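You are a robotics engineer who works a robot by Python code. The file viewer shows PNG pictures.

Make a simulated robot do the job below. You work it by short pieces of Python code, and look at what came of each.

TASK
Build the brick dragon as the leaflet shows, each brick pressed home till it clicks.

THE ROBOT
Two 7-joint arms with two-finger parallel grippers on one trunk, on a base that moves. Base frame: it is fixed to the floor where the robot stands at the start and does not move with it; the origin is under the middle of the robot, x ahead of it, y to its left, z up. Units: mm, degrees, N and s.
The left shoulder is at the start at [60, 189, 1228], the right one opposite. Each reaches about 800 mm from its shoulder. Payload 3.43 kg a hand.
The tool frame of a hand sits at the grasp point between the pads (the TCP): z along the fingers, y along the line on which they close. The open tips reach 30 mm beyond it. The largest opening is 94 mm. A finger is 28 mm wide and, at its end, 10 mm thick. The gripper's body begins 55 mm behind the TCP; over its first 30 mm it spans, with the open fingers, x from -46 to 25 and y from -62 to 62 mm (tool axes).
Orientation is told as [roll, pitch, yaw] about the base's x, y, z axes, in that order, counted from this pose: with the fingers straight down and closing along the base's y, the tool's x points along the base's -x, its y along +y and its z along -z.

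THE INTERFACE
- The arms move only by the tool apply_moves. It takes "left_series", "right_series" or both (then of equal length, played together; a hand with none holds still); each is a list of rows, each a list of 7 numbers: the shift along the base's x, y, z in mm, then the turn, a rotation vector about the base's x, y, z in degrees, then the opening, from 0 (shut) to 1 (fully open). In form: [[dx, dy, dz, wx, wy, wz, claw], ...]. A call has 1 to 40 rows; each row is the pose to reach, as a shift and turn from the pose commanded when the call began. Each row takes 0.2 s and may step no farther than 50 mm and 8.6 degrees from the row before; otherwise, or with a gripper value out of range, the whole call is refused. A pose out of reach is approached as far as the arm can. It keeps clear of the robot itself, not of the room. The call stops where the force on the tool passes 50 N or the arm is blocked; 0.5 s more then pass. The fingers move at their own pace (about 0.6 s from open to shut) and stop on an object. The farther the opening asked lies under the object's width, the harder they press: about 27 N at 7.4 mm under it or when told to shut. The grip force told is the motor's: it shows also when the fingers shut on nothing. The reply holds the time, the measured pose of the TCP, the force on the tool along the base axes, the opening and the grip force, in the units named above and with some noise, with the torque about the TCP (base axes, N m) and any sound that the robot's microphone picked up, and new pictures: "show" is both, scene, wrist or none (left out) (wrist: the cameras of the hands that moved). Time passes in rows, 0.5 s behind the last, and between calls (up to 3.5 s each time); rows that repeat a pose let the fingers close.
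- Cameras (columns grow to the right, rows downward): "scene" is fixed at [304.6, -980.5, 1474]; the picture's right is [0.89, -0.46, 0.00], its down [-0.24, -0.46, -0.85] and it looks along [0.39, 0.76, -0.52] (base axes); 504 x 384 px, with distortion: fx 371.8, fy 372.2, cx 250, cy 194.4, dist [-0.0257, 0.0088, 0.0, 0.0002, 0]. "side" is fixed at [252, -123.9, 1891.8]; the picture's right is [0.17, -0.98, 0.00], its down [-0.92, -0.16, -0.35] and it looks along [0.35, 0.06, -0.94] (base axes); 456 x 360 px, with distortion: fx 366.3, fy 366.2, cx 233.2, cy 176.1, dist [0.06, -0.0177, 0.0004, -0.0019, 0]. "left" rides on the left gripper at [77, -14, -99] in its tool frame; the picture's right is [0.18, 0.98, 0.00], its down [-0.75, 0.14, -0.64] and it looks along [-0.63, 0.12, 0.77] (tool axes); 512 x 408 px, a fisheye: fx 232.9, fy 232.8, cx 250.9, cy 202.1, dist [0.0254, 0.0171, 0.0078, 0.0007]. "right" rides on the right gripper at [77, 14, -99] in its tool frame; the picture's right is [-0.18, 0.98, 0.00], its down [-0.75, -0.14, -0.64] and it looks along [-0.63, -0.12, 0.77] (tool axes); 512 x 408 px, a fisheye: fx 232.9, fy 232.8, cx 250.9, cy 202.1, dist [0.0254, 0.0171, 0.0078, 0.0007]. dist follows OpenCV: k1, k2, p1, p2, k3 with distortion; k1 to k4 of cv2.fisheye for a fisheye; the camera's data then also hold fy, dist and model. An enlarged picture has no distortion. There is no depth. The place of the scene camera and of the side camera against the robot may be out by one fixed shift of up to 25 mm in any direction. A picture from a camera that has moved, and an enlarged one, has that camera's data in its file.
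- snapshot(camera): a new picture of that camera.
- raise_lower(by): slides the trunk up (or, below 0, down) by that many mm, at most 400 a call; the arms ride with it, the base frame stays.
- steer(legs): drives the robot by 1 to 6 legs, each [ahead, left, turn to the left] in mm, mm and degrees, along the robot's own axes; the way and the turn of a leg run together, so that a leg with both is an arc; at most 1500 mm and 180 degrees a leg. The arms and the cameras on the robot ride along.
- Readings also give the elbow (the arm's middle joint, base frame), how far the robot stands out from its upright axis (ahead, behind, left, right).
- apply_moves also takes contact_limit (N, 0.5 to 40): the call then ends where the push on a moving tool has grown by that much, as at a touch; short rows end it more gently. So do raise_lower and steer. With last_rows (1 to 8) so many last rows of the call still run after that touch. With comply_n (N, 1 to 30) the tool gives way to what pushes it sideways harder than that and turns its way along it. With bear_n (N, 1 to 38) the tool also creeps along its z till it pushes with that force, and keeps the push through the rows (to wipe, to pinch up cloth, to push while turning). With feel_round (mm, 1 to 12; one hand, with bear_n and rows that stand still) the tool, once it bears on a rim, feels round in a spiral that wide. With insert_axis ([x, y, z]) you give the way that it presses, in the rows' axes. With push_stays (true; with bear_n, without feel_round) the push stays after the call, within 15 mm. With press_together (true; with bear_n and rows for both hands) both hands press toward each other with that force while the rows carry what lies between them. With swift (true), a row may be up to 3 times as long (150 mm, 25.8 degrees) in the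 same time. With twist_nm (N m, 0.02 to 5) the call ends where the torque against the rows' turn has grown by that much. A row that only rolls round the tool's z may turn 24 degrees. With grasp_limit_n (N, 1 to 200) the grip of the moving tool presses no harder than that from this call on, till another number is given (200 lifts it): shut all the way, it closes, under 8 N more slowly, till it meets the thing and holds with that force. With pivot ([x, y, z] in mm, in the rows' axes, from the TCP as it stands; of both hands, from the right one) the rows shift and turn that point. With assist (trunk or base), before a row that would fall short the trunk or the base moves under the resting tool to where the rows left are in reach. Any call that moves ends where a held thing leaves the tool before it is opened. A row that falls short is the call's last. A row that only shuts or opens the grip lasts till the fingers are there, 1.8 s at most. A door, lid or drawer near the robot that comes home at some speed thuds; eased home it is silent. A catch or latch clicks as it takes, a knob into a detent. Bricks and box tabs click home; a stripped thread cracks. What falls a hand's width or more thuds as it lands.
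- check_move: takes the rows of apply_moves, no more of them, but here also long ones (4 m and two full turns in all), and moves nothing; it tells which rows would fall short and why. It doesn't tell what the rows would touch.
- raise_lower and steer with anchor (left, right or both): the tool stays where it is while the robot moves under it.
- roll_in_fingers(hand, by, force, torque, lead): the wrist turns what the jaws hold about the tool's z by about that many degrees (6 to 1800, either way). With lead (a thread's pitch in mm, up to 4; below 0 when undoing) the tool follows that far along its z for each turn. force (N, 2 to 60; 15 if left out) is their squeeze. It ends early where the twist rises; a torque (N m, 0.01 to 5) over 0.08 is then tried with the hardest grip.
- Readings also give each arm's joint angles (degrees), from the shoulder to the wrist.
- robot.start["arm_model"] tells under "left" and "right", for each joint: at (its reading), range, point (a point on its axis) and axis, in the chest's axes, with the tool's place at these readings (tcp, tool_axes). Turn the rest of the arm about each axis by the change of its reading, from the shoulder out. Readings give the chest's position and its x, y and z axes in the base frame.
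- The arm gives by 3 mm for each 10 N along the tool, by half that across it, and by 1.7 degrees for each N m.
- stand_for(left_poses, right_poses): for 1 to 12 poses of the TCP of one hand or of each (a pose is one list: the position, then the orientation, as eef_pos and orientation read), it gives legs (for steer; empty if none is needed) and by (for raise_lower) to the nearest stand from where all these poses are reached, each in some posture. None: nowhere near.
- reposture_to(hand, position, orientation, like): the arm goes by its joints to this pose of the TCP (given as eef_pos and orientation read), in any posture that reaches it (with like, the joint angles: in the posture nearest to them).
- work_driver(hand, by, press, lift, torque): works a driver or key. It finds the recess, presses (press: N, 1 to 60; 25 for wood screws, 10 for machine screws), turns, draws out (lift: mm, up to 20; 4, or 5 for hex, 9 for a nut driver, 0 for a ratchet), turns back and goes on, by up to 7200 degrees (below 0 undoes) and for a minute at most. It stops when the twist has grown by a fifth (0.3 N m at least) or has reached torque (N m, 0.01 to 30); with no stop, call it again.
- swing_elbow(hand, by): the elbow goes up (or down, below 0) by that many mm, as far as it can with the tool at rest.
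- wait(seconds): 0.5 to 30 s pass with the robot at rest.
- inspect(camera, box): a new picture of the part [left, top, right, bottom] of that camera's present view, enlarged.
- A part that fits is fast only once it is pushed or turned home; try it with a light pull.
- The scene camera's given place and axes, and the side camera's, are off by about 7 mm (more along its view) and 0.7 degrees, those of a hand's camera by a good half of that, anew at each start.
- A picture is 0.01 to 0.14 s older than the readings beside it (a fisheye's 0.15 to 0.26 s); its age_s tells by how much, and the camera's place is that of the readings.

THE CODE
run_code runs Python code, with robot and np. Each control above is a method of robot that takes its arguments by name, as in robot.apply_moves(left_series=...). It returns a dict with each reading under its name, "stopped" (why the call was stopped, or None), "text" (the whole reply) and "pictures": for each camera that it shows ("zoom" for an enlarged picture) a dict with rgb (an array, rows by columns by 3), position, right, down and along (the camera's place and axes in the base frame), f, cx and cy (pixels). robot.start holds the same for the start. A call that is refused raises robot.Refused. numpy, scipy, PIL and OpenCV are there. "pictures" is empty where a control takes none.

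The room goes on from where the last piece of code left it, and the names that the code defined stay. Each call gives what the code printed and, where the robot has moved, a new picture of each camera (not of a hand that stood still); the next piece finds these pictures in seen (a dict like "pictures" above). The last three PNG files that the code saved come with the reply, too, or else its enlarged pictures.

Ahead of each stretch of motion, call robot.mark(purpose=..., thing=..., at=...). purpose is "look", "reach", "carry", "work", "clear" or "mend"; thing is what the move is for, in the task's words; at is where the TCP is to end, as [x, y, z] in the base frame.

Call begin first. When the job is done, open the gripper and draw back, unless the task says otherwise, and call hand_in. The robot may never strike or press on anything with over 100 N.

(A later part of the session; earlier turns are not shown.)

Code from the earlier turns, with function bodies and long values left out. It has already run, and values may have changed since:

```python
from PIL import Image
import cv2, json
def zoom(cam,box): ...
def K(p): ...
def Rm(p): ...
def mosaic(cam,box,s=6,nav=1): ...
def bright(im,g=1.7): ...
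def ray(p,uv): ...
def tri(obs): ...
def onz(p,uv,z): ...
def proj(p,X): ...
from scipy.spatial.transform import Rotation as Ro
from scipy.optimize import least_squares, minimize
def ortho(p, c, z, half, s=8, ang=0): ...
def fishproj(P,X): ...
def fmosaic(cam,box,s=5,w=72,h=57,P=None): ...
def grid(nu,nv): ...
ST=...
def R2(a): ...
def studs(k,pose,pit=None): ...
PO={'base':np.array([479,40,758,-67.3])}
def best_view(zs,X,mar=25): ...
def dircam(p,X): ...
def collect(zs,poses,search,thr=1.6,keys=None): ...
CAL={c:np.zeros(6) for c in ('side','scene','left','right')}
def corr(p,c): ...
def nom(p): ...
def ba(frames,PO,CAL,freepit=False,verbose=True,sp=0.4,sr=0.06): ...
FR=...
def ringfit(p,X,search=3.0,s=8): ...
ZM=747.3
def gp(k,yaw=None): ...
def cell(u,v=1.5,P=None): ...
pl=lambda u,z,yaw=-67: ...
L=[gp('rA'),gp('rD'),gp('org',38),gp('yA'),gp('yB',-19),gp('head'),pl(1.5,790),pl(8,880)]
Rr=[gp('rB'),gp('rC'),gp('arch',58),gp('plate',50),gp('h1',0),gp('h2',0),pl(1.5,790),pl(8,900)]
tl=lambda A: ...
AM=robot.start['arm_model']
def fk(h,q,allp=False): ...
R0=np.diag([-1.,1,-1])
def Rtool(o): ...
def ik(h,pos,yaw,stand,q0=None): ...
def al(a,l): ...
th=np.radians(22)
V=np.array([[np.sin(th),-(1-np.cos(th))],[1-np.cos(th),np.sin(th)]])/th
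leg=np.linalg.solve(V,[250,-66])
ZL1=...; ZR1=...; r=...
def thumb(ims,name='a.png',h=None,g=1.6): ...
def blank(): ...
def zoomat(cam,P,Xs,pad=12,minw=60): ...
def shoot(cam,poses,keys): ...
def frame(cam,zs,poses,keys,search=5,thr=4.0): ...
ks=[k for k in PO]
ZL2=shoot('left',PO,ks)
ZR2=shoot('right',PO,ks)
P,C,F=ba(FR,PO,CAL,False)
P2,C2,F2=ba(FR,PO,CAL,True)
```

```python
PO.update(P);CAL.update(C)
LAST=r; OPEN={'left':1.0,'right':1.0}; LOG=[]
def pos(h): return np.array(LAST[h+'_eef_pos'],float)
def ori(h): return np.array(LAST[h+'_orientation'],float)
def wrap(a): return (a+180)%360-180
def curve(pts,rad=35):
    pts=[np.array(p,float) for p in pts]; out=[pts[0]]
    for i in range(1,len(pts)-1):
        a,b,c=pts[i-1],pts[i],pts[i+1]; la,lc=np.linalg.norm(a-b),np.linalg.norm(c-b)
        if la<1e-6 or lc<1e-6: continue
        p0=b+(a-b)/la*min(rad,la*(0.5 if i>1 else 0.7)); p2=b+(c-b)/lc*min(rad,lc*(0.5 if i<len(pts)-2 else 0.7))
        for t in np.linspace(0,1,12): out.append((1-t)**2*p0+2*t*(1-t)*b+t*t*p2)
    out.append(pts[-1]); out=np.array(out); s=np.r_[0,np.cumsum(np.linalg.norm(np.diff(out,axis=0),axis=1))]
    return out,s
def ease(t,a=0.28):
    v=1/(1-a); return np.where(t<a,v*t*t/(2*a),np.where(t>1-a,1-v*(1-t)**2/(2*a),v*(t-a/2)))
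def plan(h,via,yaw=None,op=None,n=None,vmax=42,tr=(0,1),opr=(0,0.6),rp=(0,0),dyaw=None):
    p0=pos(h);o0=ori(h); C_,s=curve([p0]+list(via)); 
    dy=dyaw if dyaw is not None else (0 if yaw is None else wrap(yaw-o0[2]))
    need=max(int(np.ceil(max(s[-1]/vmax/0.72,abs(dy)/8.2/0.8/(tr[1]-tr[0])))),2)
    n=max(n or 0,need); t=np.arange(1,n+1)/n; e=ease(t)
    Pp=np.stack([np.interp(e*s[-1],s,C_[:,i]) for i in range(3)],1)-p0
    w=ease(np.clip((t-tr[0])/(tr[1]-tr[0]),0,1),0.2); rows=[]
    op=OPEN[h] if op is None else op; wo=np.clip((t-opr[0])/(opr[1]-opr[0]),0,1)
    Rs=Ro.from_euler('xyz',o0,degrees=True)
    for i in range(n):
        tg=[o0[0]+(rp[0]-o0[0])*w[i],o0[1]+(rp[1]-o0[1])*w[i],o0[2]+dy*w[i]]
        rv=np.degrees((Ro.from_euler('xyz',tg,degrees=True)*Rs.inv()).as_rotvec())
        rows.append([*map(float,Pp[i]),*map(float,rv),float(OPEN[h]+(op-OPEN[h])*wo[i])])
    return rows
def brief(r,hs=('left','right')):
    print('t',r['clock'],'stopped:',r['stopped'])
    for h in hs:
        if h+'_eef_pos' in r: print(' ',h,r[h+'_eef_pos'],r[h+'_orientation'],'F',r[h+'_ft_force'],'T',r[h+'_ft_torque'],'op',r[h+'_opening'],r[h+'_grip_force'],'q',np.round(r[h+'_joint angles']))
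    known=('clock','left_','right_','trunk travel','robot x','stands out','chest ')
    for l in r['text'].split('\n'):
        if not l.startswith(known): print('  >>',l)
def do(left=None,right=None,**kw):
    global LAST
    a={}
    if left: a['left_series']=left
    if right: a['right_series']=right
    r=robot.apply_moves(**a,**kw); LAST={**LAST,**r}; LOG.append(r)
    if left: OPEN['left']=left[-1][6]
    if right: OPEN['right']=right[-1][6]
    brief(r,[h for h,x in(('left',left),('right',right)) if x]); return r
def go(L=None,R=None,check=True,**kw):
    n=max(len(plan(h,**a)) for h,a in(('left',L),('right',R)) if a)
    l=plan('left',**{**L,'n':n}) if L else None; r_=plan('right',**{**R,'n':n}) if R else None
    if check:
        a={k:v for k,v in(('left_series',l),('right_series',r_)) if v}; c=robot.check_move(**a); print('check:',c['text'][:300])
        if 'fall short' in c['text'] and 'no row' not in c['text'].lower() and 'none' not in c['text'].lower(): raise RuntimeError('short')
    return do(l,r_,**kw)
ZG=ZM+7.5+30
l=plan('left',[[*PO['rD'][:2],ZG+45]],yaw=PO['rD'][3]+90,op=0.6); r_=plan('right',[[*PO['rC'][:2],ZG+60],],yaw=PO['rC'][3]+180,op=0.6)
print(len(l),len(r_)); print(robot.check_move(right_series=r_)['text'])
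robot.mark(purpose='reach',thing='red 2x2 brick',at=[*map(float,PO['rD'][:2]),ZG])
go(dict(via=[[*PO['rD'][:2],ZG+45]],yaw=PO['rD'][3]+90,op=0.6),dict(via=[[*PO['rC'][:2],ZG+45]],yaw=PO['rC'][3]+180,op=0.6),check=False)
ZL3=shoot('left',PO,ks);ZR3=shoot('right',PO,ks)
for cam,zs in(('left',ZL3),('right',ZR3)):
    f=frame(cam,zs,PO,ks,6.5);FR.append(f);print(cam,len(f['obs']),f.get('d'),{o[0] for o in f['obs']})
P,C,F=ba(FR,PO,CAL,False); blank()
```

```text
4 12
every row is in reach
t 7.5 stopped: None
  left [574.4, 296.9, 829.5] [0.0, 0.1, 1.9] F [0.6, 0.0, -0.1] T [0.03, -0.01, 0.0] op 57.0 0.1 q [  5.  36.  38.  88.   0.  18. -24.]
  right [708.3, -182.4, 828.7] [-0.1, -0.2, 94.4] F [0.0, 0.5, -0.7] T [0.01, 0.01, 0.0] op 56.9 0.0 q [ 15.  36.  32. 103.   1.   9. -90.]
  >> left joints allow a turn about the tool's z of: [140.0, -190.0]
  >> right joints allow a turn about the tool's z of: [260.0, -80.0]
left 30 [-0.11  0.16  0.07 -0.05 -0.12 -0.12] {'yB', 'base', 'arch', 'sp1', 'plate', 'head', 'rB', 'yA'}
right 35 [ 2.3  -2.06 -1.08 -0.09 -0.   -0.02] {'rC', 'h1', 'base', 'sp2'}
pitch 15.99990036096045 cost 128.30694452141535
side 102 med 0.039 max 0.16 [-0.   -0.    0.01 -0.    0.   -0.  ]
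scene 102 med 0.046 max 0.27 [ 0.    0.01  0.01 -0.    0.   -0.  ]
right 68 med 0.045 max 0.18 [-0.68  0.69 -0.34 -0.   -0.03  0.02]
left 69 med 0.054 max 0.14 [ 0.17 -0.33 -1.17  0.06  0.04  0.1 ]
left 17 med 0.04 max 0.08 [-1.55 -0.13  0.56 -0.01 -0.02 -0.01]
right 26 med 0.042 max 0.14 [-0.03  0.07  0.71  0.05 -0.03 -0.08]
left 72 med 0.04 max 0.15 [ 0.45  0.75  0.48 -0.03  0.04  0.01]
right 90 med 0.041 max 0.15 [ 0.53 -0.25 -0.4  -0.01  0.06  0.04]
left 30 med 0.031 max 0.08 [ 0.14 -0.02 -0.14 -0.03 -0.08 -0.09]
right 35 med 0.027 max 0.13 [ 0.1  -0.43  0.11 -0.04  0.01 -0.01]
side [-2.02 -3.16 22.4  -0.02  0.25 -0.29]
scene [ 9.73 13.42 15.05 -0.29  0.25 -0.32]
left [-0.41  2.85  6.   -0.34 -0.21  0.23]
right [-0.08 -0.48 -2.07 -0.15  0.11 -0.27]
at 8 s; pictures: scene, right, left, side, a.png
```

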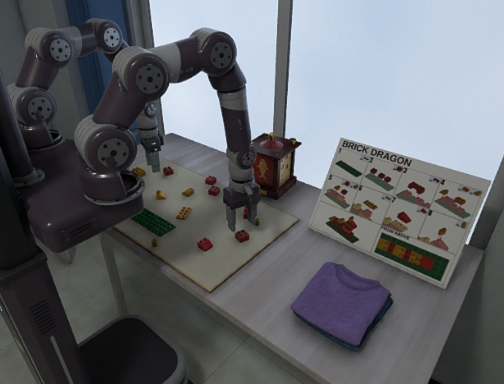

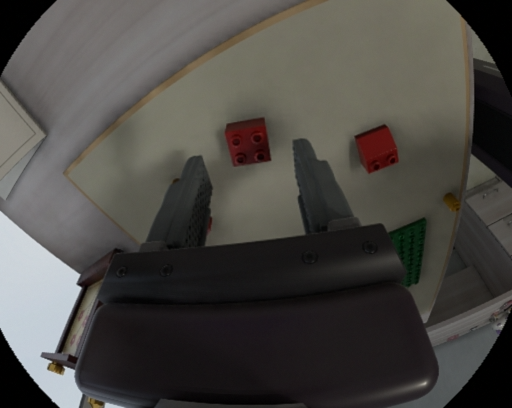

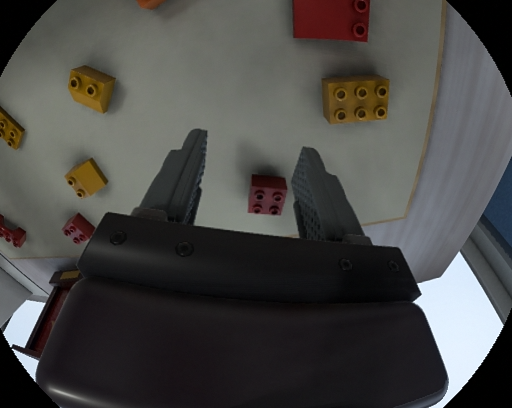

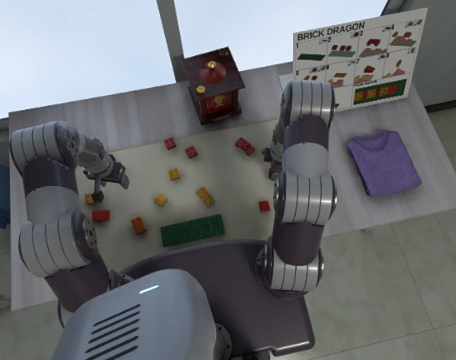

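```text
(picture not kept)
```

```python
PO.update(P);CAL.update(C)
z=zoom('left',[230,160,305,230]); zc=corr(z,CAL['left'])
Ms2=mosaic('scene',[105,160,275,260]); 
Image.fromarray(bright(Ms2['rgb'],1.4)).save('b.png')
def detect(p,c,z,half=45,thr=3.8):
    "all stud rings near c at height z"
    found=[]
    for dx in np.arange(-half,half+1,7):
        for dy in np.arange(-half,half+1,7):
            r=ringfit(p,np.array([c[0]+dx,c[1]+dy,z]),5.0,s=5)
            if r and r[1]>thr and all(np.linalg.norm(r[0]-f[0])>3 for f in found): found.append(r)
    return found
fd=detect(zc,(630,300),PO['rD'][2],28)
for f in fd: print(f)
thumb([z]); print(LOG[-1]['text'])
```

```text
(array([626.02, 314.87, 769.97]), np.float64(4.07540975871368), np.float64(1.656163229615074))
(array([624.49, 330.81, 769.97]), np.float64(4.524712867383732), np.float64(1.675725385716679))
(array([641.82, 316.2 , 769.97]), np.float64(4.569978401466708), np.float64(1.6634928948516667))
(array([640.34, 332.2 , 769.97]), np.float64(4.561425668579649), np.float64(1.7135308403190248))
clock: 7.5
left_eef_pos: [574.4, 296.9, 829.5]
left_orientation: [0.0, 0.1, 1.9]
left_ft_force: [0.6, 0.0, -0.1]
left_ft_torque: [0.03, -0.01, 0.0]
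left_opening: 57.0
left_grip_force: 0.1
left_joint angles: [4.7, 35.9, 38.2, 87.9, 0.0, 18.0, -24.4]
left_elbow: [468.1, 244.5, 1279.7]
right_eef_pos: [708.3, -182.4, 828.7]
right_orientation: [-0.1, -0.2, 94.4]
right_ft_force: [0.0, 0.5, -0.7]
right_ft_torque: [0.01, 0.01, 0.0]
right_opening: 56.9
right_grip_force: 0.0
right_joint angles: [15.4, 36.2, 32.3, 102.6, 1.3, 8.7, -89.6]
right_elbow: [632.6, -192.5, 1300.2]
left joints allow a turn about the tool's z of: [140.0, -190.0]
right joints allow a turn about the tool's z of: [260.0, -80.0]
trunk travel left (down, up): [-715.0, 275.0]
robot x, y, heading: [249.1, -62.2, 21.7]
stands out: [481.0, 253.0, 272.0, 374.0]
chest position: [254.6, -65.6, 1143.4]
chest axes: [[0.9296, 0.3684, -0.0018], [-0.3684, 0.9297, 0.0002], [0.0018, 0.0005, 1.0]]
at 8 s; pictures: b.png, a.png
```

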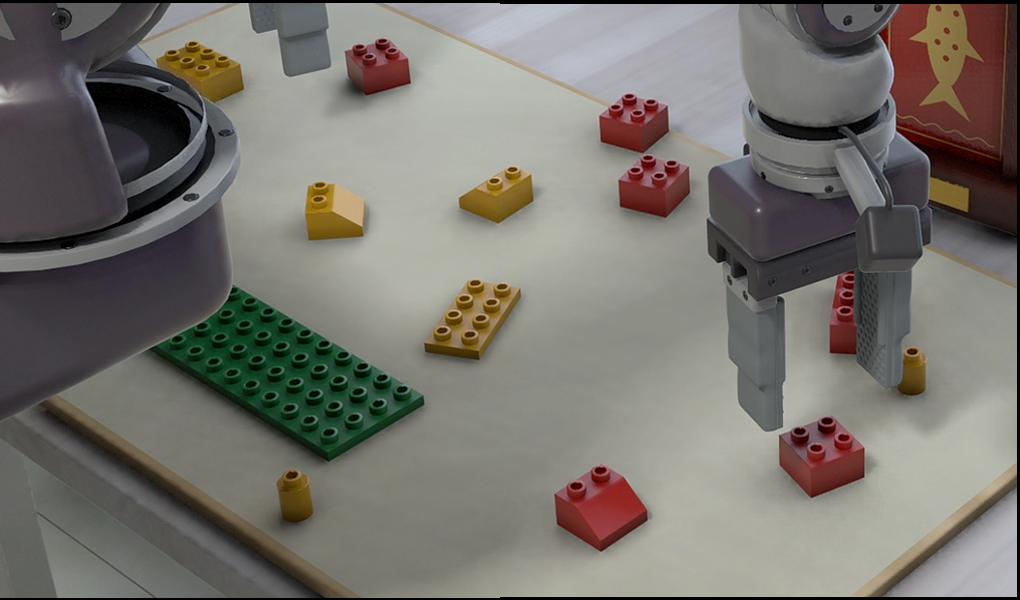

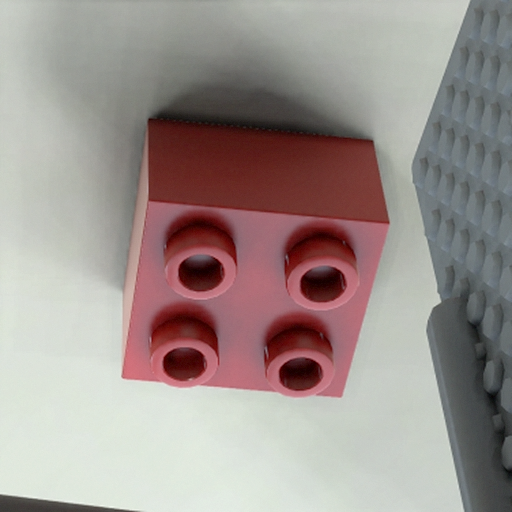

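```python
def fitpose(zs,k,g,search=4,thr=3.4,freez=False,sel=None,it=2):
    g=np.array(g,float)
    for n in range(it):
        obs=[]
        for i,X in enumerate(studs(k,g)):
            if sel is not None and i not in sel: continue
            z=best_view(zs,X,12)
            if z is None: continue
            r=ringfit(z,X,search if n==0 else 1.5)
            if r and r[1]>thr: obs.append((i,r[0],np.array(z['position'])))
        if not obs: return None
        I=[o[0] for o in obs];Y=np.array([o[1] for o in obs]);O=np.array([o[2] for o in obs]); g0=g.copy()
        def res(x):
            S=studs(k,x)[I]; Yz=O+(Y-O)*((x[2]-O[:,2])/(Y[:,2]-O[:,2]))[:,None]
            return np.r_[(S-Yz)[:,:2].ravel(),(x[2]-g0[2])*(0.003 if freez else 100),(x[3]-g0[3])*1e-3]
        s=least_squares(res,g,loss='cauchy',f_scale=0.3); g=s.x; e=np.linalg.norm(s.fun[:-2].reshape(-1,2),axis=1)
    return g,len(obs),np.round(np.median(e),2),np.round(e.max(),2)
g=fitpose([zc],'rD',[633.2,323.5,770,5.2]);print(g); print(fitpose([zc],'rD',g[0],freez=True))
for f in FR: f['obs']=[o for o in f['obs'] if o[0]!='rD']
PO['rD']=g[0]
# top corner heights
for uv,lc in(((147,201),(-1,-1)),((389,223),(-1,1)),((148,119),(-1,-1)),((373,140),(-1,1)),((122,379),(1,-1)),((342,397),(1,1))):
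    o,d=ray(zc,uv); c=g[0][:2]+R2(g[0][3])@(np.array(lc)*15.9); t=((c-o[:2])@d[:2])/(d[:2]@d[:2]); print(lc,(o+t*d)-[*c,0])
def totool(h,X): return Rtool(ori(h)).T@(np.asarray(X)-pos(h))
tl_=zoom('left',[160,105,345,200]); tr_=zoom('right',[160,120,345,215]); thumb([tl_,tr_],h=700)
print(fitpose([corr(z,CAL['right']) for z in ZR3],'rC',PO['rC']),PO['rC'])
```

```text
(array([633.1 , 323.56, 770.  ,   5.38]), 4, np.float64(0.04), np.float64(0.07))
(array([633.56, 323.72, 769.44,   5.39]), 4, np.float64(0.03), np.float64(0.05))
(-1, -1) [  0.   -0.  766.5]
(-1, 1) [  0.17  -0.33 766.05]
(-1, -1) [ -0.05   0.2  747.65]
(-1, 1) [  0.11  -0.22 747.1 ]
(1, -1) [ -0.06   0.32 765.69]
(1, 1) [ -0.01   0.03 765.44]
(array([ 710.29, -180.08,  769.97,  -85.36]), 4, np.float64(0.03), np.float64(0.05)) [ 710.12 -180.35  769.97  -85.31]
at 8 s; pictures: a.png
```

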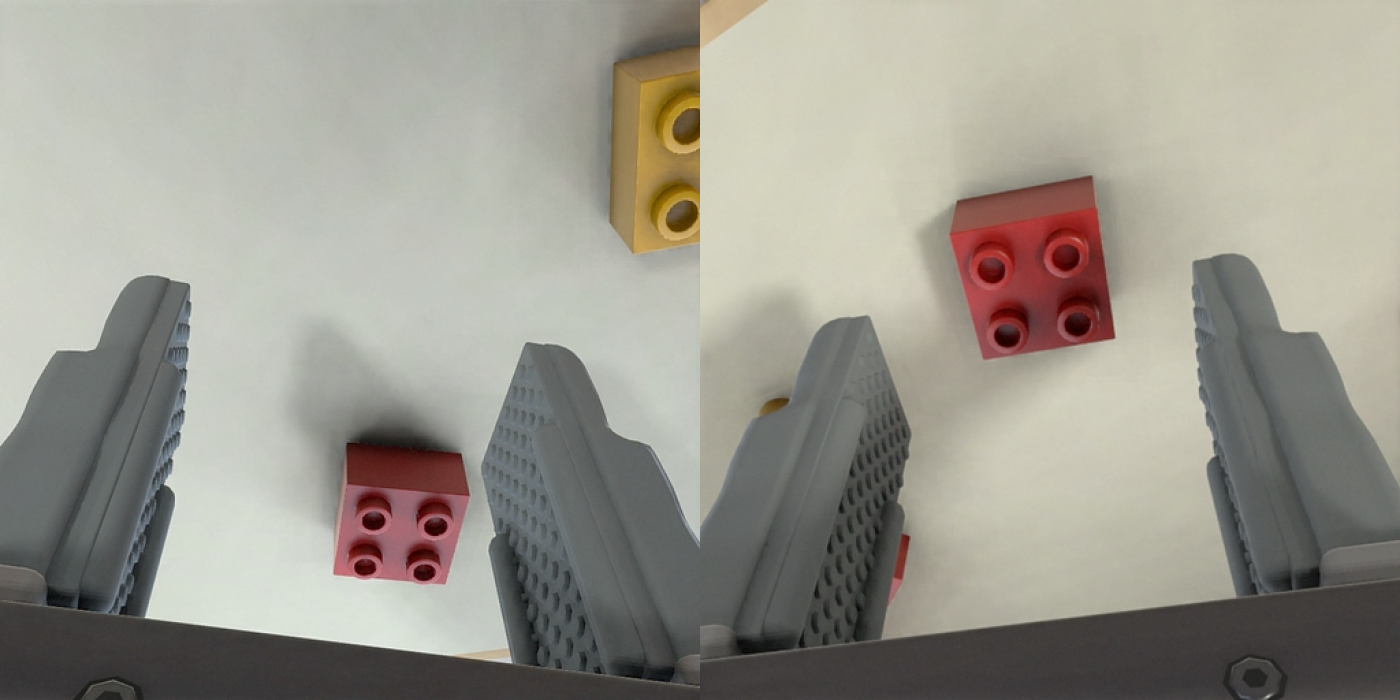

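```python
for h,z,pts in(('left',tl_,[(190,283),(527,343),(482,468)]),('right',tr_,[(167,316),(493,261),(211,435)])):
    for cal in(CAL[h],np.zeros(6)):
        q=corr(z,cal); sc=z['rgb'].shape[0]/700
        print(h,[totool(h,onz(q,np.array(u)*sc,pos(h)[2]-30)) for u in pts])
blank()
```

```text
left [array([ 14.88, -29.32,  30.03]), array([14.52, 28.71, 30.03]), array([-12.29,  28.68,  29.98])]
left [array([ 20.47, -30.13,  30.04]), array([20.44, 29.02, 30.04]), array([-6.77, 29.09, 29.99])]
right [array([ 14.22, -29.9 ,  30.  ]), array([14.5 , 29.05, 29.9 ]), array([-13.28, -29.62,  30.1 ])]
right [array([ 13.79, -29.67,  30.  ]), array([13.73, 28.61, 29.9 ]), array([-13.35, -29.51,  30.1 ])]
at 8 s; pictures: a.png
```

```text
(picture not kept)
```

```python
ZM=747.2; ZG=ZM+7.5+30
g=PO['rD']
robot.mark(purpose='reach',thing='red 2x2 brick',at=[float(g[0]),float(g[1]),ZG])
go(dict(via=[[g[0],g[1],ZG+35],[g[0],g[1],ZG]],yaw=g[3],op=0.55,tr=(0,0.7),n=6),check=False)
zs=shoot('left',PO,['rD']); zc=[corr(z,CAL['left']) for z in zs]
f=fitpose(zc,'rD',g,freez=True); print(f, totool('left',f[0][:3]))
thumb(zs)
```

```text
t 9.3 stopped: None
  left [632.8, 322.3, 785.5] [-0.1, -0.1, 5.4] F [-0.4, 0.4, 0.0] T [0.02, 0.04, -0.02] op 52.2 0.1 q [  4.  53.  32.  71.   0.  25. -21.]
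  >> left joints allow a turn about the tool's z of: [150.0, -190.0]
(array([633.54, 323.02, 769.43,   5.55]), 4, np.float64(0.05), np.float64(0.06)) [-0.78  0.67 16.07]
at 9 s; pictures: scene, left, side, a.png
```

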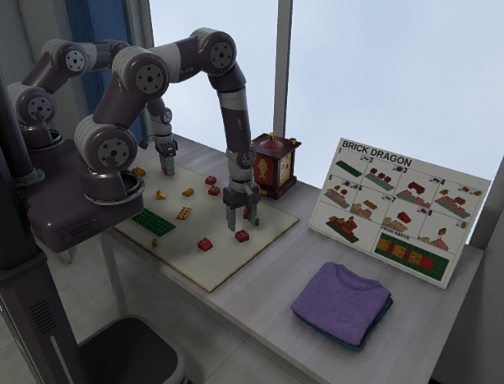

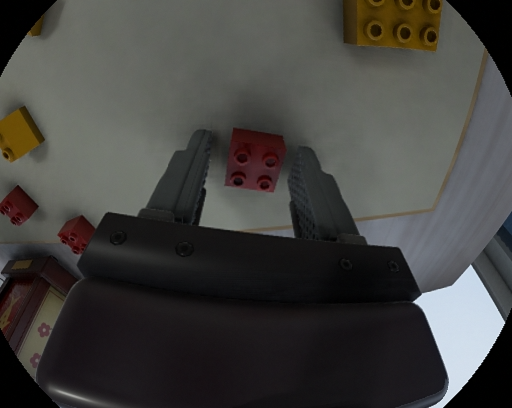

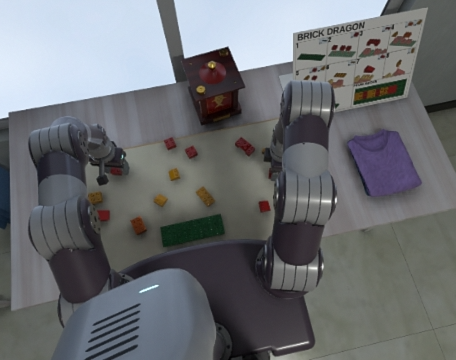

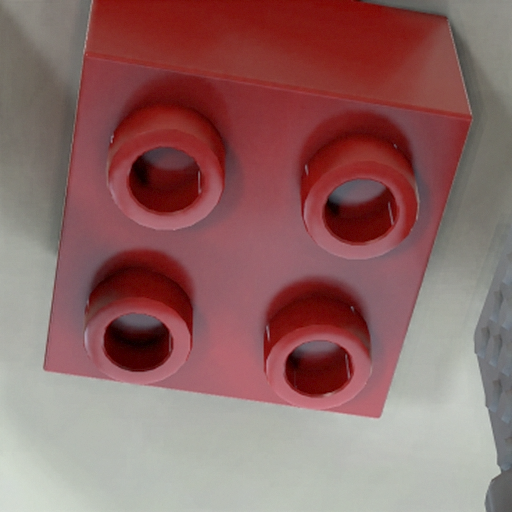

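```python
def grip(h,op=0.0,**kw):
    rows=[[0,0,0,0,0,0,op]]
    return do(rows if h=='left' else None,rows if h=='right' else None,**kw)
grip('left')
def inhand(h,k,g,**kw):
    zs=shoot(h,{k:np.array(g)},[k]); f=fitpose([corr(z,CAL[h]) for z in zs],k,g,**kw)
    return f,zs
f,zs=inhand('left','rD',PO['rD'],freez=True); print(f,totool('left',f[0][:3]),f[0][3]-ori('left')[2])
HELD={'left':(totool('left',f[0][:3]),f[0][3]-ori('left')[2])}
ZB=PO['base'][2]-3.6
c=cell(1.5); p=pos('left'); zs_=ZB+22.8+HELD['left'][0][2]
robot.mark(purpose='carry',thing='red 2x2 brick',at=[float(c[0]),float(c[1]),float(zs_)])
go(dict(via=[[p[0],p[1],835],[c[0],c[1],835],[c[0],c[1],zs_+13]],yaw=PO['base'][3],tr=(0.1,0.9)),check=False)
def heldguess(h):
    X=pos(h)+Rtool(ori(h))@HELD[h][0]; return np.r_[X,ori(h)[2]+HELD[h][1]]
f,zs=inhand('left','rD',heldguess('left'),freez=True); print(f,totool('left',f[0][:3]),f[0][3]-ori('left')[2])
zb=shoot('left',PO,['base']); zbc=[corr(z,CAL['left']) for z in zb]
fb=fitpose(zbc,'base',PO['base'],freez=True); print(fb,PO['base']); print('err',cell(1.5,P=fb[0])-f[0][:2],fb[0][3]-f[0][3])
thumb(zb)
```

```text
t 10.3 stopped: None
  left [633.0, 322.6, 785.5] [0.0, 0.1, 5.2] F [-1.2, 0.7, 0.0] T [-0.04, 0.01, 0.04] op 30.8 26.9 q [  4.  53.  31.  70.   0.  25. -21.]
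  >> left joints allow a turn about the tool's z of: [150.0, -190.0]
(array([633.29, 321.2 , 769.87,   6.33]), 4, np.float64(0.1), np.float64(0.12)) [-0.19 -1.42 15.63] 1.1289861933496228
t 13.5 stopped: None
  left [457.1, 98.7, 804.6] [0.1, -0.2, -67.2] F [0.1, 0.0, 0.3] T [0.04, 0.0, -0.06] op 30.7 26.6 q [-30.  26.  54. 110.  -1. -10. -58.]
  >> left joints allow a turn about the tool's z of: [270.0, -230.0]
(array([456.81,  98.81, 789.38, -66.59]), 4, np.float64(0.05), np.float64(0.06)) [ 0.27 -0.25 15.21] 0.6081261692944224
(array([483.56,  40.96, 756.  , -66.84]), 17, np.float64(0.06), np.float64(0.21)) [482.28  40.59 757.18 -67.06]
err [1.58 0.99] -0.25020160403427383
at 13 s; pictures: scene, left, side, a.png
```

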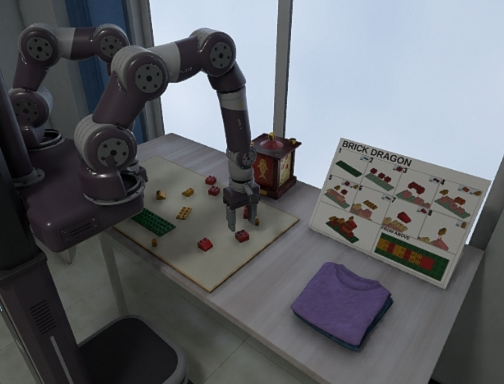

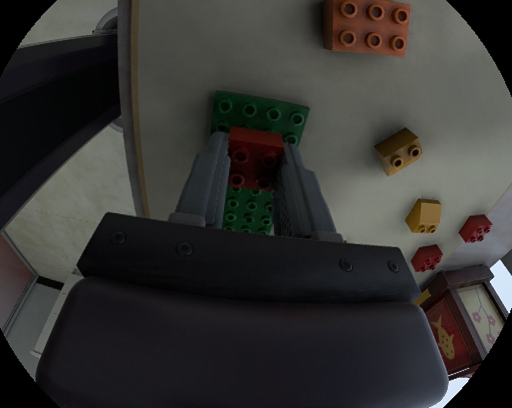

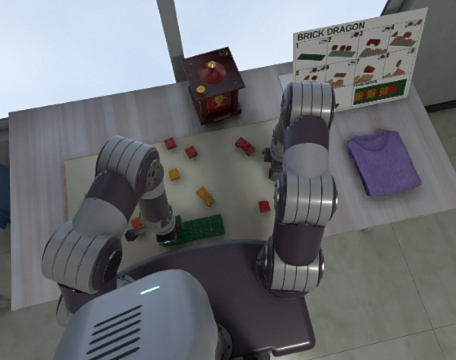

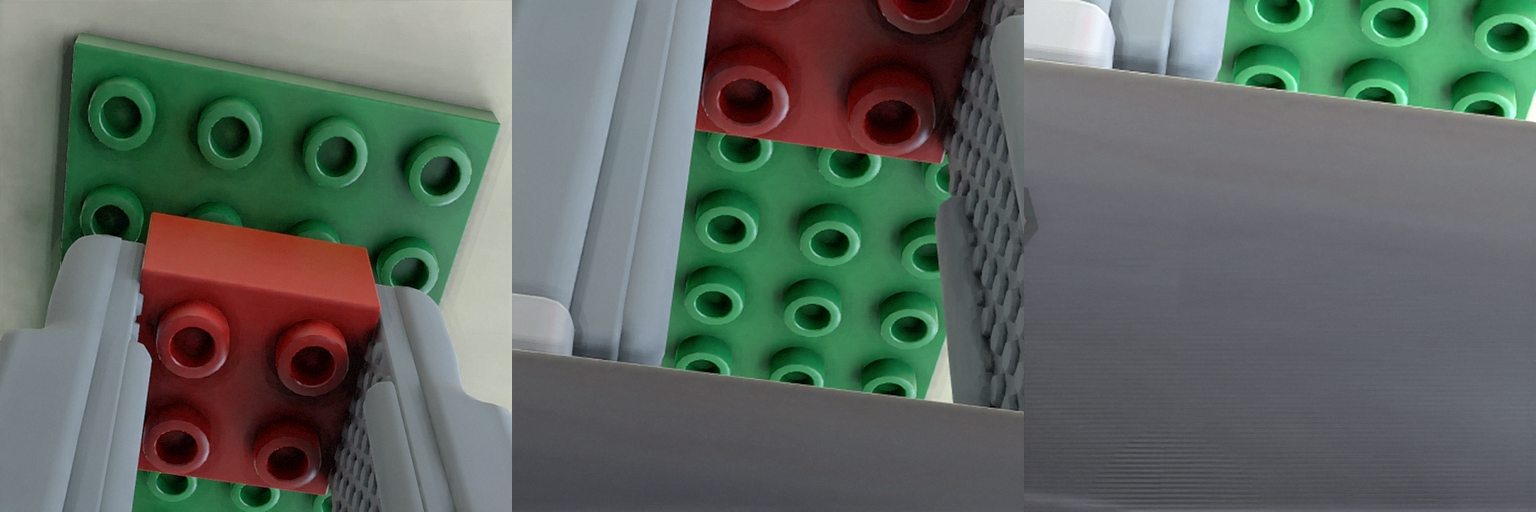

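```python
def step(h,d,dyaw=0,n=3,op=None,lead=True,**kw):
    t=np.arange(1,n+1)/n; w=np.clip(t*1.5,0,1) if lead else t; op=OPEN[h] if op is None else op
    rows=[[float(d[0]*w[i]),float(d[1]*w[i]),float(d[2]*t[i]),0,0,float(dyaw*w[i]),op] for i in range(n)]
    return do(rows if h=='left' else None,rows if h=='right' else None,**kw)
HT={'plate':6.4}
def measure(h,k,u,zlev,v=1.5,refs=('base',),ydiff=0,sel=None,show=True,hg=None):
    "error of held part k against its place at column u; zlev= height of its seat above the base plate's top"
    g=heldguess(h) if hg is None else hg
    f,zs=inhand(h,k,g,freez=len(ST[k])>=4,sel=sel); 
    HELD[h]=(totool(h,f[0][:3]),f[0][3]-ori(h)[2])
    zb=shoot(h,PO,['base']); zbc=[corr(z,CAL[h]) for z in zb]
    fb=fitpose(zbc,'base',PO['base'],freez=True,thr=3.8)
    e=cell(u,v,P=fb[0])-f[0][:2]; ey=(fb[0][3]-f[0][3]+45)%90-45
    dz=(fb[0][2]+zlev+HT.get(k,19.2))-f[0][2]
    print('held',f,'intool',HELD[h][0],round((HELD[h][1]+45)%90-45,2)); print('base',fb); print('err',e,'yaw',round(ey,2),'dz to seat',round(dz,2))
    if show: thumb([zoom(h,[180,70,330,240])],h=512)
    return e,ey,dz
e=cell(1.5,P=fb[0])-f[0][:2]
step('left',[e[0],e[1],-9.0],-0.25,n=3)
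m=measure('left','rD',1.5,0)
```

```text
t 14.3 stopped: None
  left [459.2, 99.4, 796.2] [0.1, -0.2, -67.1] F [0.1, 0.0, -0.1] T [0.02, -0.01, -0.01] op 30.7 26.5 q [-30.  27.  54. 109.  -1. -11. -58.]
  >> left joints allow a turn about the tool's z of: [270.0, -230.0]
held (array([459.69, 100.4 , 781.24, -66.67]), 4, np.float64(0.06), np.float64(0.07)) intool [ 0.78  0.82 14.96] 0.43
base (array([483.65,  41.17, 755.  , -67.04]), 12, np.float64(0.03), np.float64(0.05))
err [-1.01 -0.3 ] yaw -0.37 dz to seat -7.04
at 14 s; pictures: scene, left, side, a.png
```

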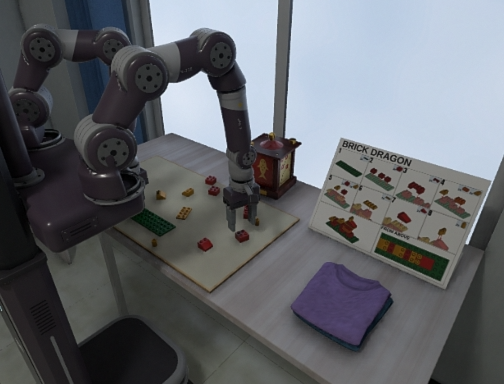

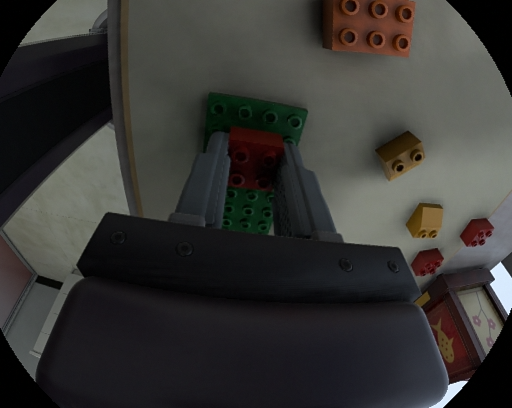

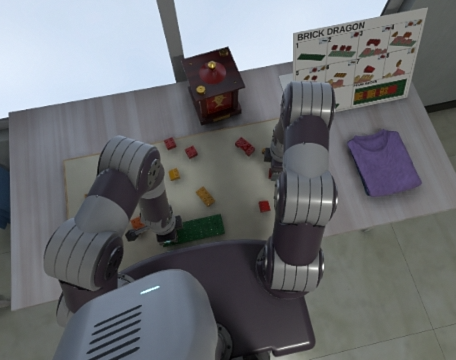

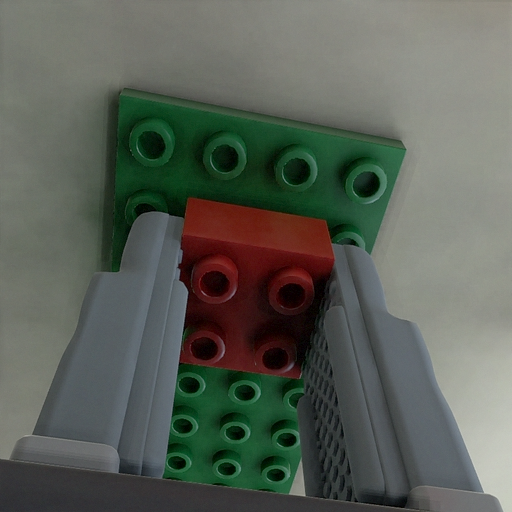

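```python
print([z['position'] for z in zb],[z['position'] for z in zs])
for i in range(3):
    r=robot.snapshot(camera='left'); p=r['pictures']['left']; print(p['position'],p['along'],p['age_s'],r.get('clock'),r['text'][:100])
m=measure('left','rD',1.5,0,show=False); m=measure('left','rD',1.5,0,show=False); blank()
```

```text
[array([413.7, 164.1, 903.8]), array([413.7, 164.1, 903.8]), array([413.7, 164.1, 903.8])] [array([413.7, 164.1, 903.8])]
[416.4 165.6 895.6] [ 0.36 -0.54 -0.76] 0.22 None taken
[416.4 165.6 895.6] [ 0.36 -0.54 -0.76] 0.22 None taken
[416.4 165.6 895.6] [ 0.36 -0.54 -0.76] 0.22 None taken
held (array([459.73, 100.32, 781.05, -66.7 ]), 4, np.float64(0.05), np.float64(0.06)) intool [ 0.7   0.82 15.14] 0.4
base (array([483.66,  41.17, 755.  , -67.03]), 12, np.float64(0.03), np.float64(0.05))
err [-1.05 -0.22] yaw -0.33 dz to seat -6.85
held (array([459.74, 100.31, 781.04, -66.71]), 4, np.float64(0.06), np.float64(0.07)) intool [ 0.69  0.83 15.16] 0.39
base (array([483.65,  41.18, 755.  , -67.04]), 12, np.float64(0.03), np.float64(0.05))
err [-1.06 -0.21] yaw -0.33 dz to seat -6.83
at 14 s; pictures: a.png
```

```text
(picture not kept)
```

```python
e,ey,dz=m
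robot.mark(purpose='work',thing='red 2x2 brick',at=[float(v) for v in pos('left')+[e[0],e[1],dz]])
def press(h,e,ey,dz,F=25,k=0.8,extra=None):
    extra=F*0.3+3 if extra is None else extra
    zs=[]; z=0
    while z>dz-extra: z-= (1.5 if len(zs)<2 else 2.0); zs.append(z)
    rows=[[float(e[0]*k*min(1,(i+1)/1.5)),float(e[1]*k*min(1,(i+1)/1.5)),float(z),0,0,float(ey*k),OPEN[h]] for i,z in enumerate(zs)]
    return do(rows if h=='left' else None,rows if h=='right' else None,contact_limit=F)
r=press('left',e,ey,dz,22)
m=measure('left','rD',1.5,0)
```

```text
t 15.9 stopped: stopped in row 6 (left hand): the force on the tool changed by as much as was asked; the commanded pose now lies on the row's line, as far along as the tool got
  left [459.6, 99.0, 795.9] [-0.1, 0.0, -67.8] F [0.3, 0.0, 1.7] T [-0.01, 0.02, -0.02] op 30.4 27.0 q [-30.  28.  54. 108.   0. -10. -60.]
  >> left joints allow a turn about the tool's z of: [270.0, -230.0]
  >> stopped in row 6 (left hand): the force on the tool changed by as much as was asked; the commanded pose now lies on the row's line, as far along as the tool got
held (array([459.95,  99.82, 779.66, -67.51]), 4, np.float64(0.05), np.float64(0.06)) intool [ 0.62  0.66 16.24] 0.29
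base (array([483.13,  40.7 , 756.71, -67.22]), 12, np.float64(0.03), np.float64(0.06))
err [-1.6  -0.11] yaw 0.29 dz to seat -3.75
at 16 s; pictures: scene, side, a.png
```

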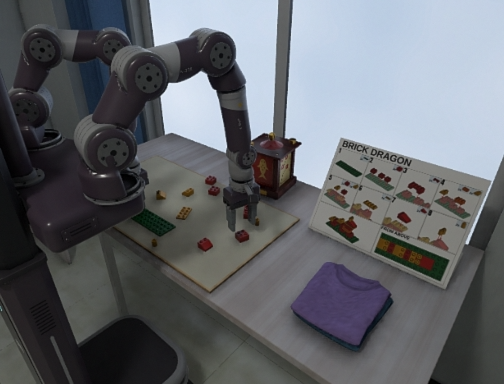

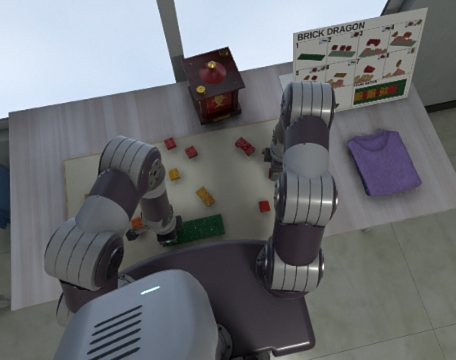

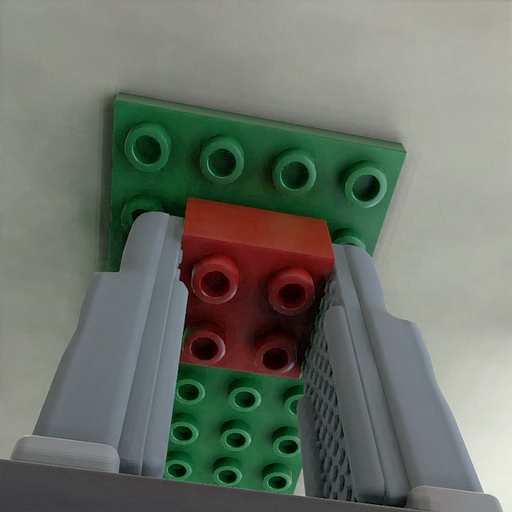

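```python
e,ey,dz=m
step('left',[e[0],e[1],0.3],0.2,n=2)
m=measure('left','rD',1.5,0)
```

```text
t 16.8 stopped: None
  left [456.6, 101.0, 796.1] [0.2, -0.2, -67.7] F [0.1, -0.2, -0.4] T [0.02, 0.04, -0.02] op 30.4 26.6 q [-30.  27.  55. 109.  -1. -11. -59.]
  >> left joints allow a turn about the tool's z of: [270.0, -230.0]
held (array([455.84,  99.86, 780.77, -67.43]), 4, np.float64(0.06), np.float64(0.06)) intool [-0.71 -1.19 15.33] 0.27
base (array([480.45,  40.44, 757.28, -67.51]), 12, np.float64(0.05), np.float64(0.17))
err [ 0.13 -0.29] yaw -0.08 dz to seat -4.29
at 17 s; pictures: scene, left, side, a.png
```

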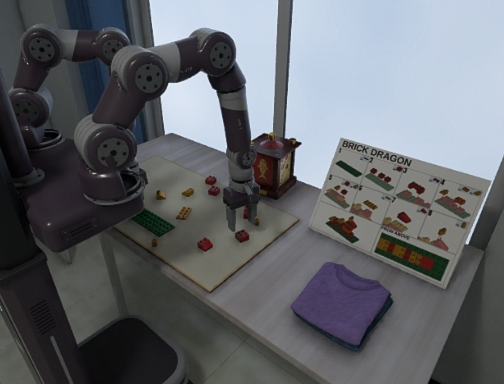

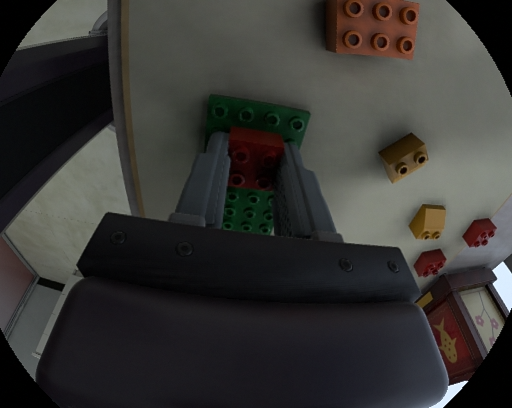

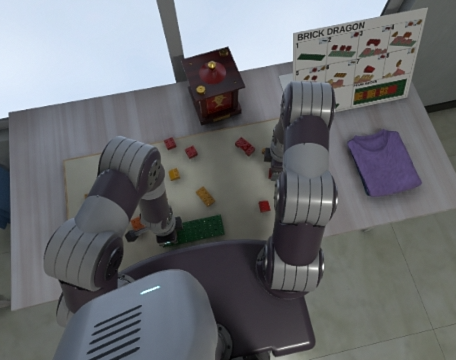

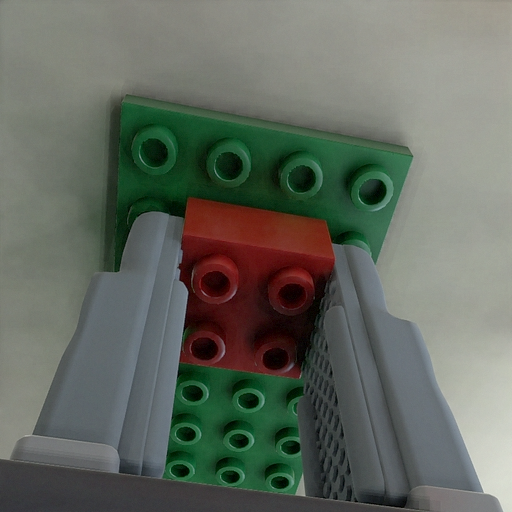

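```python
def home(h,F=28,fr=2,n=3):
    rows=[[0,0,0,0,0,0,OPEN[h]]]*n
    return do(rows if h=='left' else None,rows if h=='right' else None,bear_n=F,feel_round=fr)
r=home('left')
m=measure('left','rD',1.5,0)
```

```text
t 28.4 stopped: stopped in row 3 (left hand): it sank and bears again, or is held from two sides; the commanded pose is now the measured one
  left [456.0, 99.5, 791.7] [0.5, 0.3, -66.0] F [1.2, 0.4, 2.0] T [-0.05, 0.01, 0.01] op 30.4 26.4 q [-31.  28.  55. 108.   2. -12. -60.]
  >> left joints allow a turn about the tool's z of: [110.0, -360.0]
  >> the left tool went since the first touch: [-0.7, -1.0, -2.9]
  >> heard: click
  >> stopped in row 3 (left hand): it sank and bears again, or is held from two sides; the commanded pose is now the measured one
held (array([455.5 ,  99.74, 775.62, -65.84]), 4, np.float64(0.04), np.float64(0.06)) intool [ 0.34 -0.5  16.07] 0.16
base (array([481.41,  41.45, 756.63, -66.08]), 11, np.float64(0.07), np.float64(0.1))
err [-0.04  0.22] yaw -0.25 dz to seat 0.21
at 28 s; pictures: scene, left, side, a.png
```

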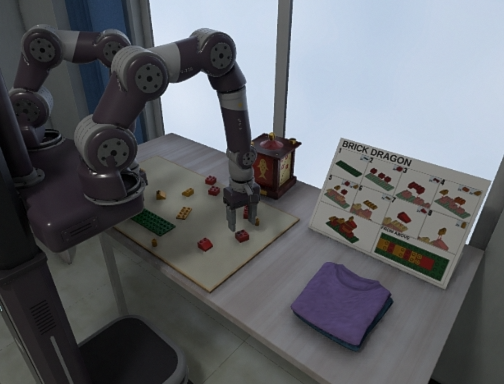

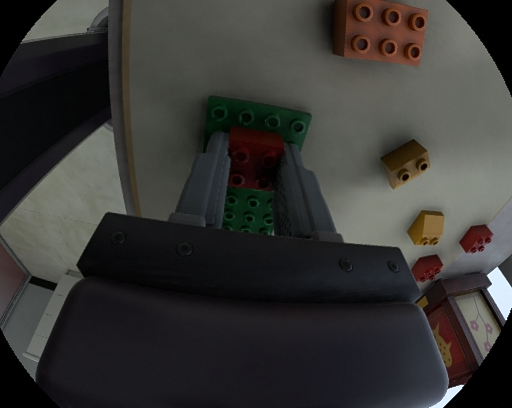

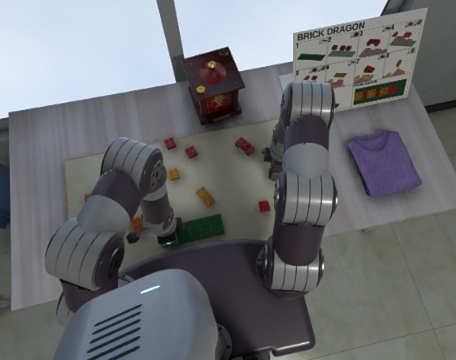

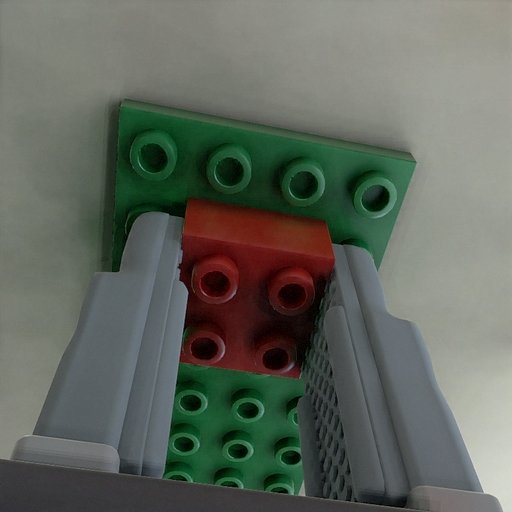

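```python
CT={}
for h,t in(('left',[77,-14,-99]),('right',[77,14,-99])):
    p=robot.start['pictures'][h]; CT[h]=(np.array(t,float),Rtool(robot.start[h+'_orientation']).T@Rm(p).T)
def sync(h):
    "use the camera's own pose sample as the hand's pose, so that seen offsets are exact"
    p=robot.snapshot(camera=h)['pictures'][h]; Rt=Rm(p).T@CT[h][1].T
    u,_,vt=np.linalg.svd(Rt);Rt=u@vt
    LAST[h+'_eef_pos']=np.array(p['position'])-Rt@CT[h][0]; LAST[h+'_orientation']=Ro.from_matrix(Rt@R0).as_euler('xyz',degrees=True)
def go(L=None,R=None,**kw):
    A={h:dict(a) for h,a in(('left',L),('right',R)) if a}; pre={};post={}
    o0=dict(OPEN)
    for h,a in A.items():
        pre[h]=a.pop('pre',[]); post[h]=a.pop('post',[])
        if pre[h]: OPEN[h]=pre[h][-1][6]
    n=max(len(plan(h,**a))+len(pre[h])+len(post[h]) for h,a in A.items()); rows={}
    for h,a in A.items():
        own=len(plan(h,**a)); m=n-len(pre[h])-len(post[h])
        rr=plan(h,**{**a,'n':m}); rows[h]=pre[h]+rr+[rr[-1][:6]+[o] for o in post[h]]
    OPEN.update(o0)
    c=robot.check_move(**{h+'_series':v for h,v in rows.items()})
    if 'every row is in reach' not in c['text']: print(c['text']); raise RuntimeError('short')
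    return do(rows.get('left'),rows.get('right'),**kw)
def rel(op=0.55): return [[0,0,0,0,0,0,op]]
def see(h,k,search=5,**kw):
    sync(h); zs=shoot(h,PO,[k]); f=fitpose([corr(z,CAL[h]) for z in zs],k,PO[k],search=search,freez=False,**kw); print(k,f,'was',PO[k]); return f,zs
f,_=see('right','rC'); g=f[0]; PO['rC']=g
PO['base']=np.array([482.0,41.0,757.0,-66.1])
p=pos('left'); a=PO['rA']
robot.mark(purpose='clear',thing='red 2x2 brick',at=[float(a[0]),float(a[1]),ZG+40])
go(dict(pre=rel(),via=[[p[0],p[1],840],[a[0],a[1],840],[a[0],a[1],ZG+40]],yaw=a[3],tr=(0.2,1)),dict(via=[[g[0],g[1],ZG+25],[g[0],g[1],ZG]],yaw=g[3]+180,op=0.55))
f,zs=see('right','rC'); print(totool('right',f[0][:3])); f2,zs2=see('left','rA'); thumb(zs+zs2,h=300)
```

```text
rC (array([ 710.89, -179.22,  769.97,  -85.37]), 4, np.float64(0.08), np.float64(0.12)) was [ 710.12 -180.35  769.97  -85.31]
t 33.0 stopped: None
  left [755.1, 177.3, 822.8] [0.1, 0.0, -54.4] F [-0.6, -0.3, -0.1] T [0.01, 0.0, 0.01] op 51.4 0.0 q [-17.  76.  -9.  73.  -0.  40. -59.]
  right [711.2, -179.0, 784.2] [0.1, -0.1, 94.6] F [0.4, 0.2, -0.3] T [0.04, 0.0, -0.01] op 52.3 0.0 q [ 15.  44.  35.  96.   2.   6. -89.]
  >> left joints allow a turn about the tool's z of: [110.0, -230.0]
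  >> right joints allow a turn about the tool's z of: [360.0, -80.0]
rC (array([ 711.08, -179.96,  769.97,  -85.18]), 4, np.float64(0.06), np.float64(0.13)) was [ 710.89 -179.22  769.97  -85.37]
[ 0.63  0.72 15.11]
rA (array([754.78, 177.99, 769.97, -54.29]), 4, np.float64(0.12), np.float64(0.13)) was [755.48 177.21 769.97 -54.22]
at 33 s; pictures: scene, right, left, side, a.png
```

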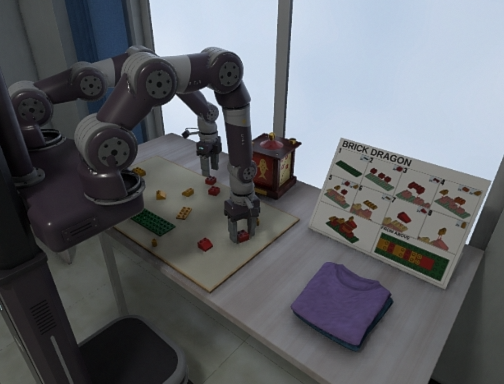

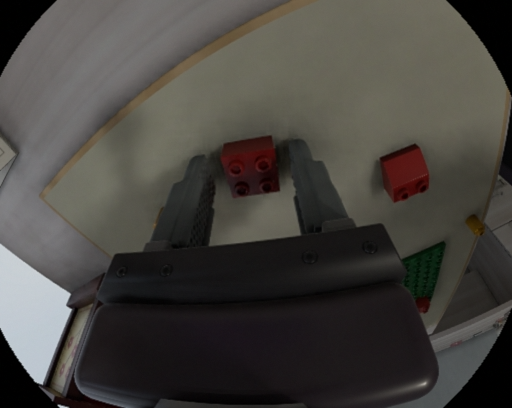

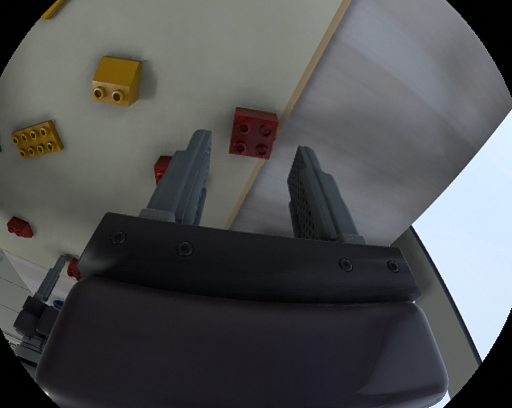

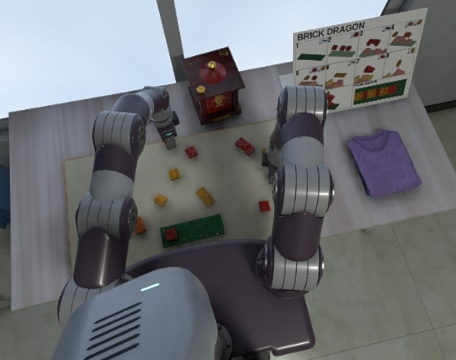

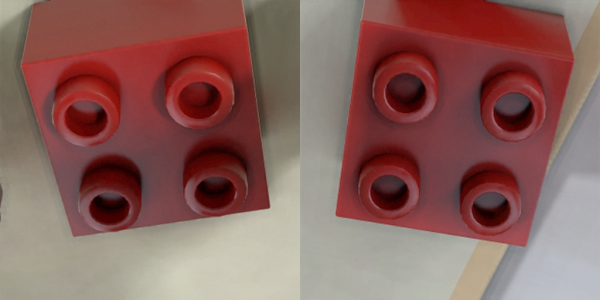

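```python
def basefix(cam='side'):
    zs=shoot(cam,PO,['base']); f=fitpose([corr(z,CAL[cam]) for z in zs],'base',np.r_[PO['base'][:2],757.18,PO['base'][3]],search=5,thr=4.0); print('base',cam,f)
    if f and f[1]>=10: PO['base']=f[0]
    return zs
basefix()
PO['rA']=f2[0]; a=PO['rA']; ZB=753.6
robot.mark(purpose='reach',thing='red 2x2 brick',at=[*map(float,pos('right'))])
grip('right'); sync('right')
HELD['right']=(np.array([0.6,0,15.1]),180.)
c=cell(8.5); p=pos('right'); zs_=ZB+22.8+HELD['right'][0][2]
robot.mark(purpose='carry',thing='red 2x2 brick',at=[float(c[0]),float(c[1]),float(zs_)])
go(dict(via=[[a[0],a[1],ZG]],yaw=a[3]),dict(via=[[p[0],p[1],832],[c[0],c[1],832],[c[0],c[1],zs_+9]],yaw=PO['base'][3]+180,tr=(0.1,0.9)))
sync('right'); m=measure('right','rC',8.5,0)
```

```text
base side (array([481.08,  40.92, 757.18, -66.13]), 42, np.float64(0.07), np.float64(0.23))
t 33.9 stopped: None
  right [711.3, -178.7, 784.2] [-0.2, 0.0, 94.5] F [0.5, -0.3, 0.3] T [-0.02, 0.01, -0.01] op 30.6 27.0 q [ 15.  44.  35.  96.  -1.   5. -87.]
  >> right joints allow a turn about the tool's z of: [360.0, -80.0]
t 36.7 stopped: None
  left [754.3, 177.2, 786.2] [-0.1, 0.0, -54.0] F [-0.5, -0.6, 0.2] T [-0.01, 0.03, 0.03] op 51.4 0.1 q [-16.  81.  -6.  66.  -0.  39. -59.]
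  right [502.2, -0.4, 800.3] [0.2, 0.0, 114.0] F [0.4, 0.8, 0.5] T [-0.01, -0.02, 0.01] op 30.4 27.4 q [-39.  37.  39. 113.   0.  -9. -54.]
  >> left joints allow a turn about the tool's z of: [110.0, -230.0]
  >> right joints allow a turn about the tool's z of: [220.0, -120.0]
held (array([502.61,  -3.67, 786.  , 293.63]), 3, np.float64(0.04), np.float64(0.05)) intool [ 1.98 -0.63 14.52] -0.35
base (array([481.21,  40.38, 756.21, -66.05]), 19, np.float64(0.04), np.float64(0.17))
err [-1.91  0.18] yaw 0.32 dz to seat -10.6
at 37 s; pictures: scene, right, left, side, a.png
```

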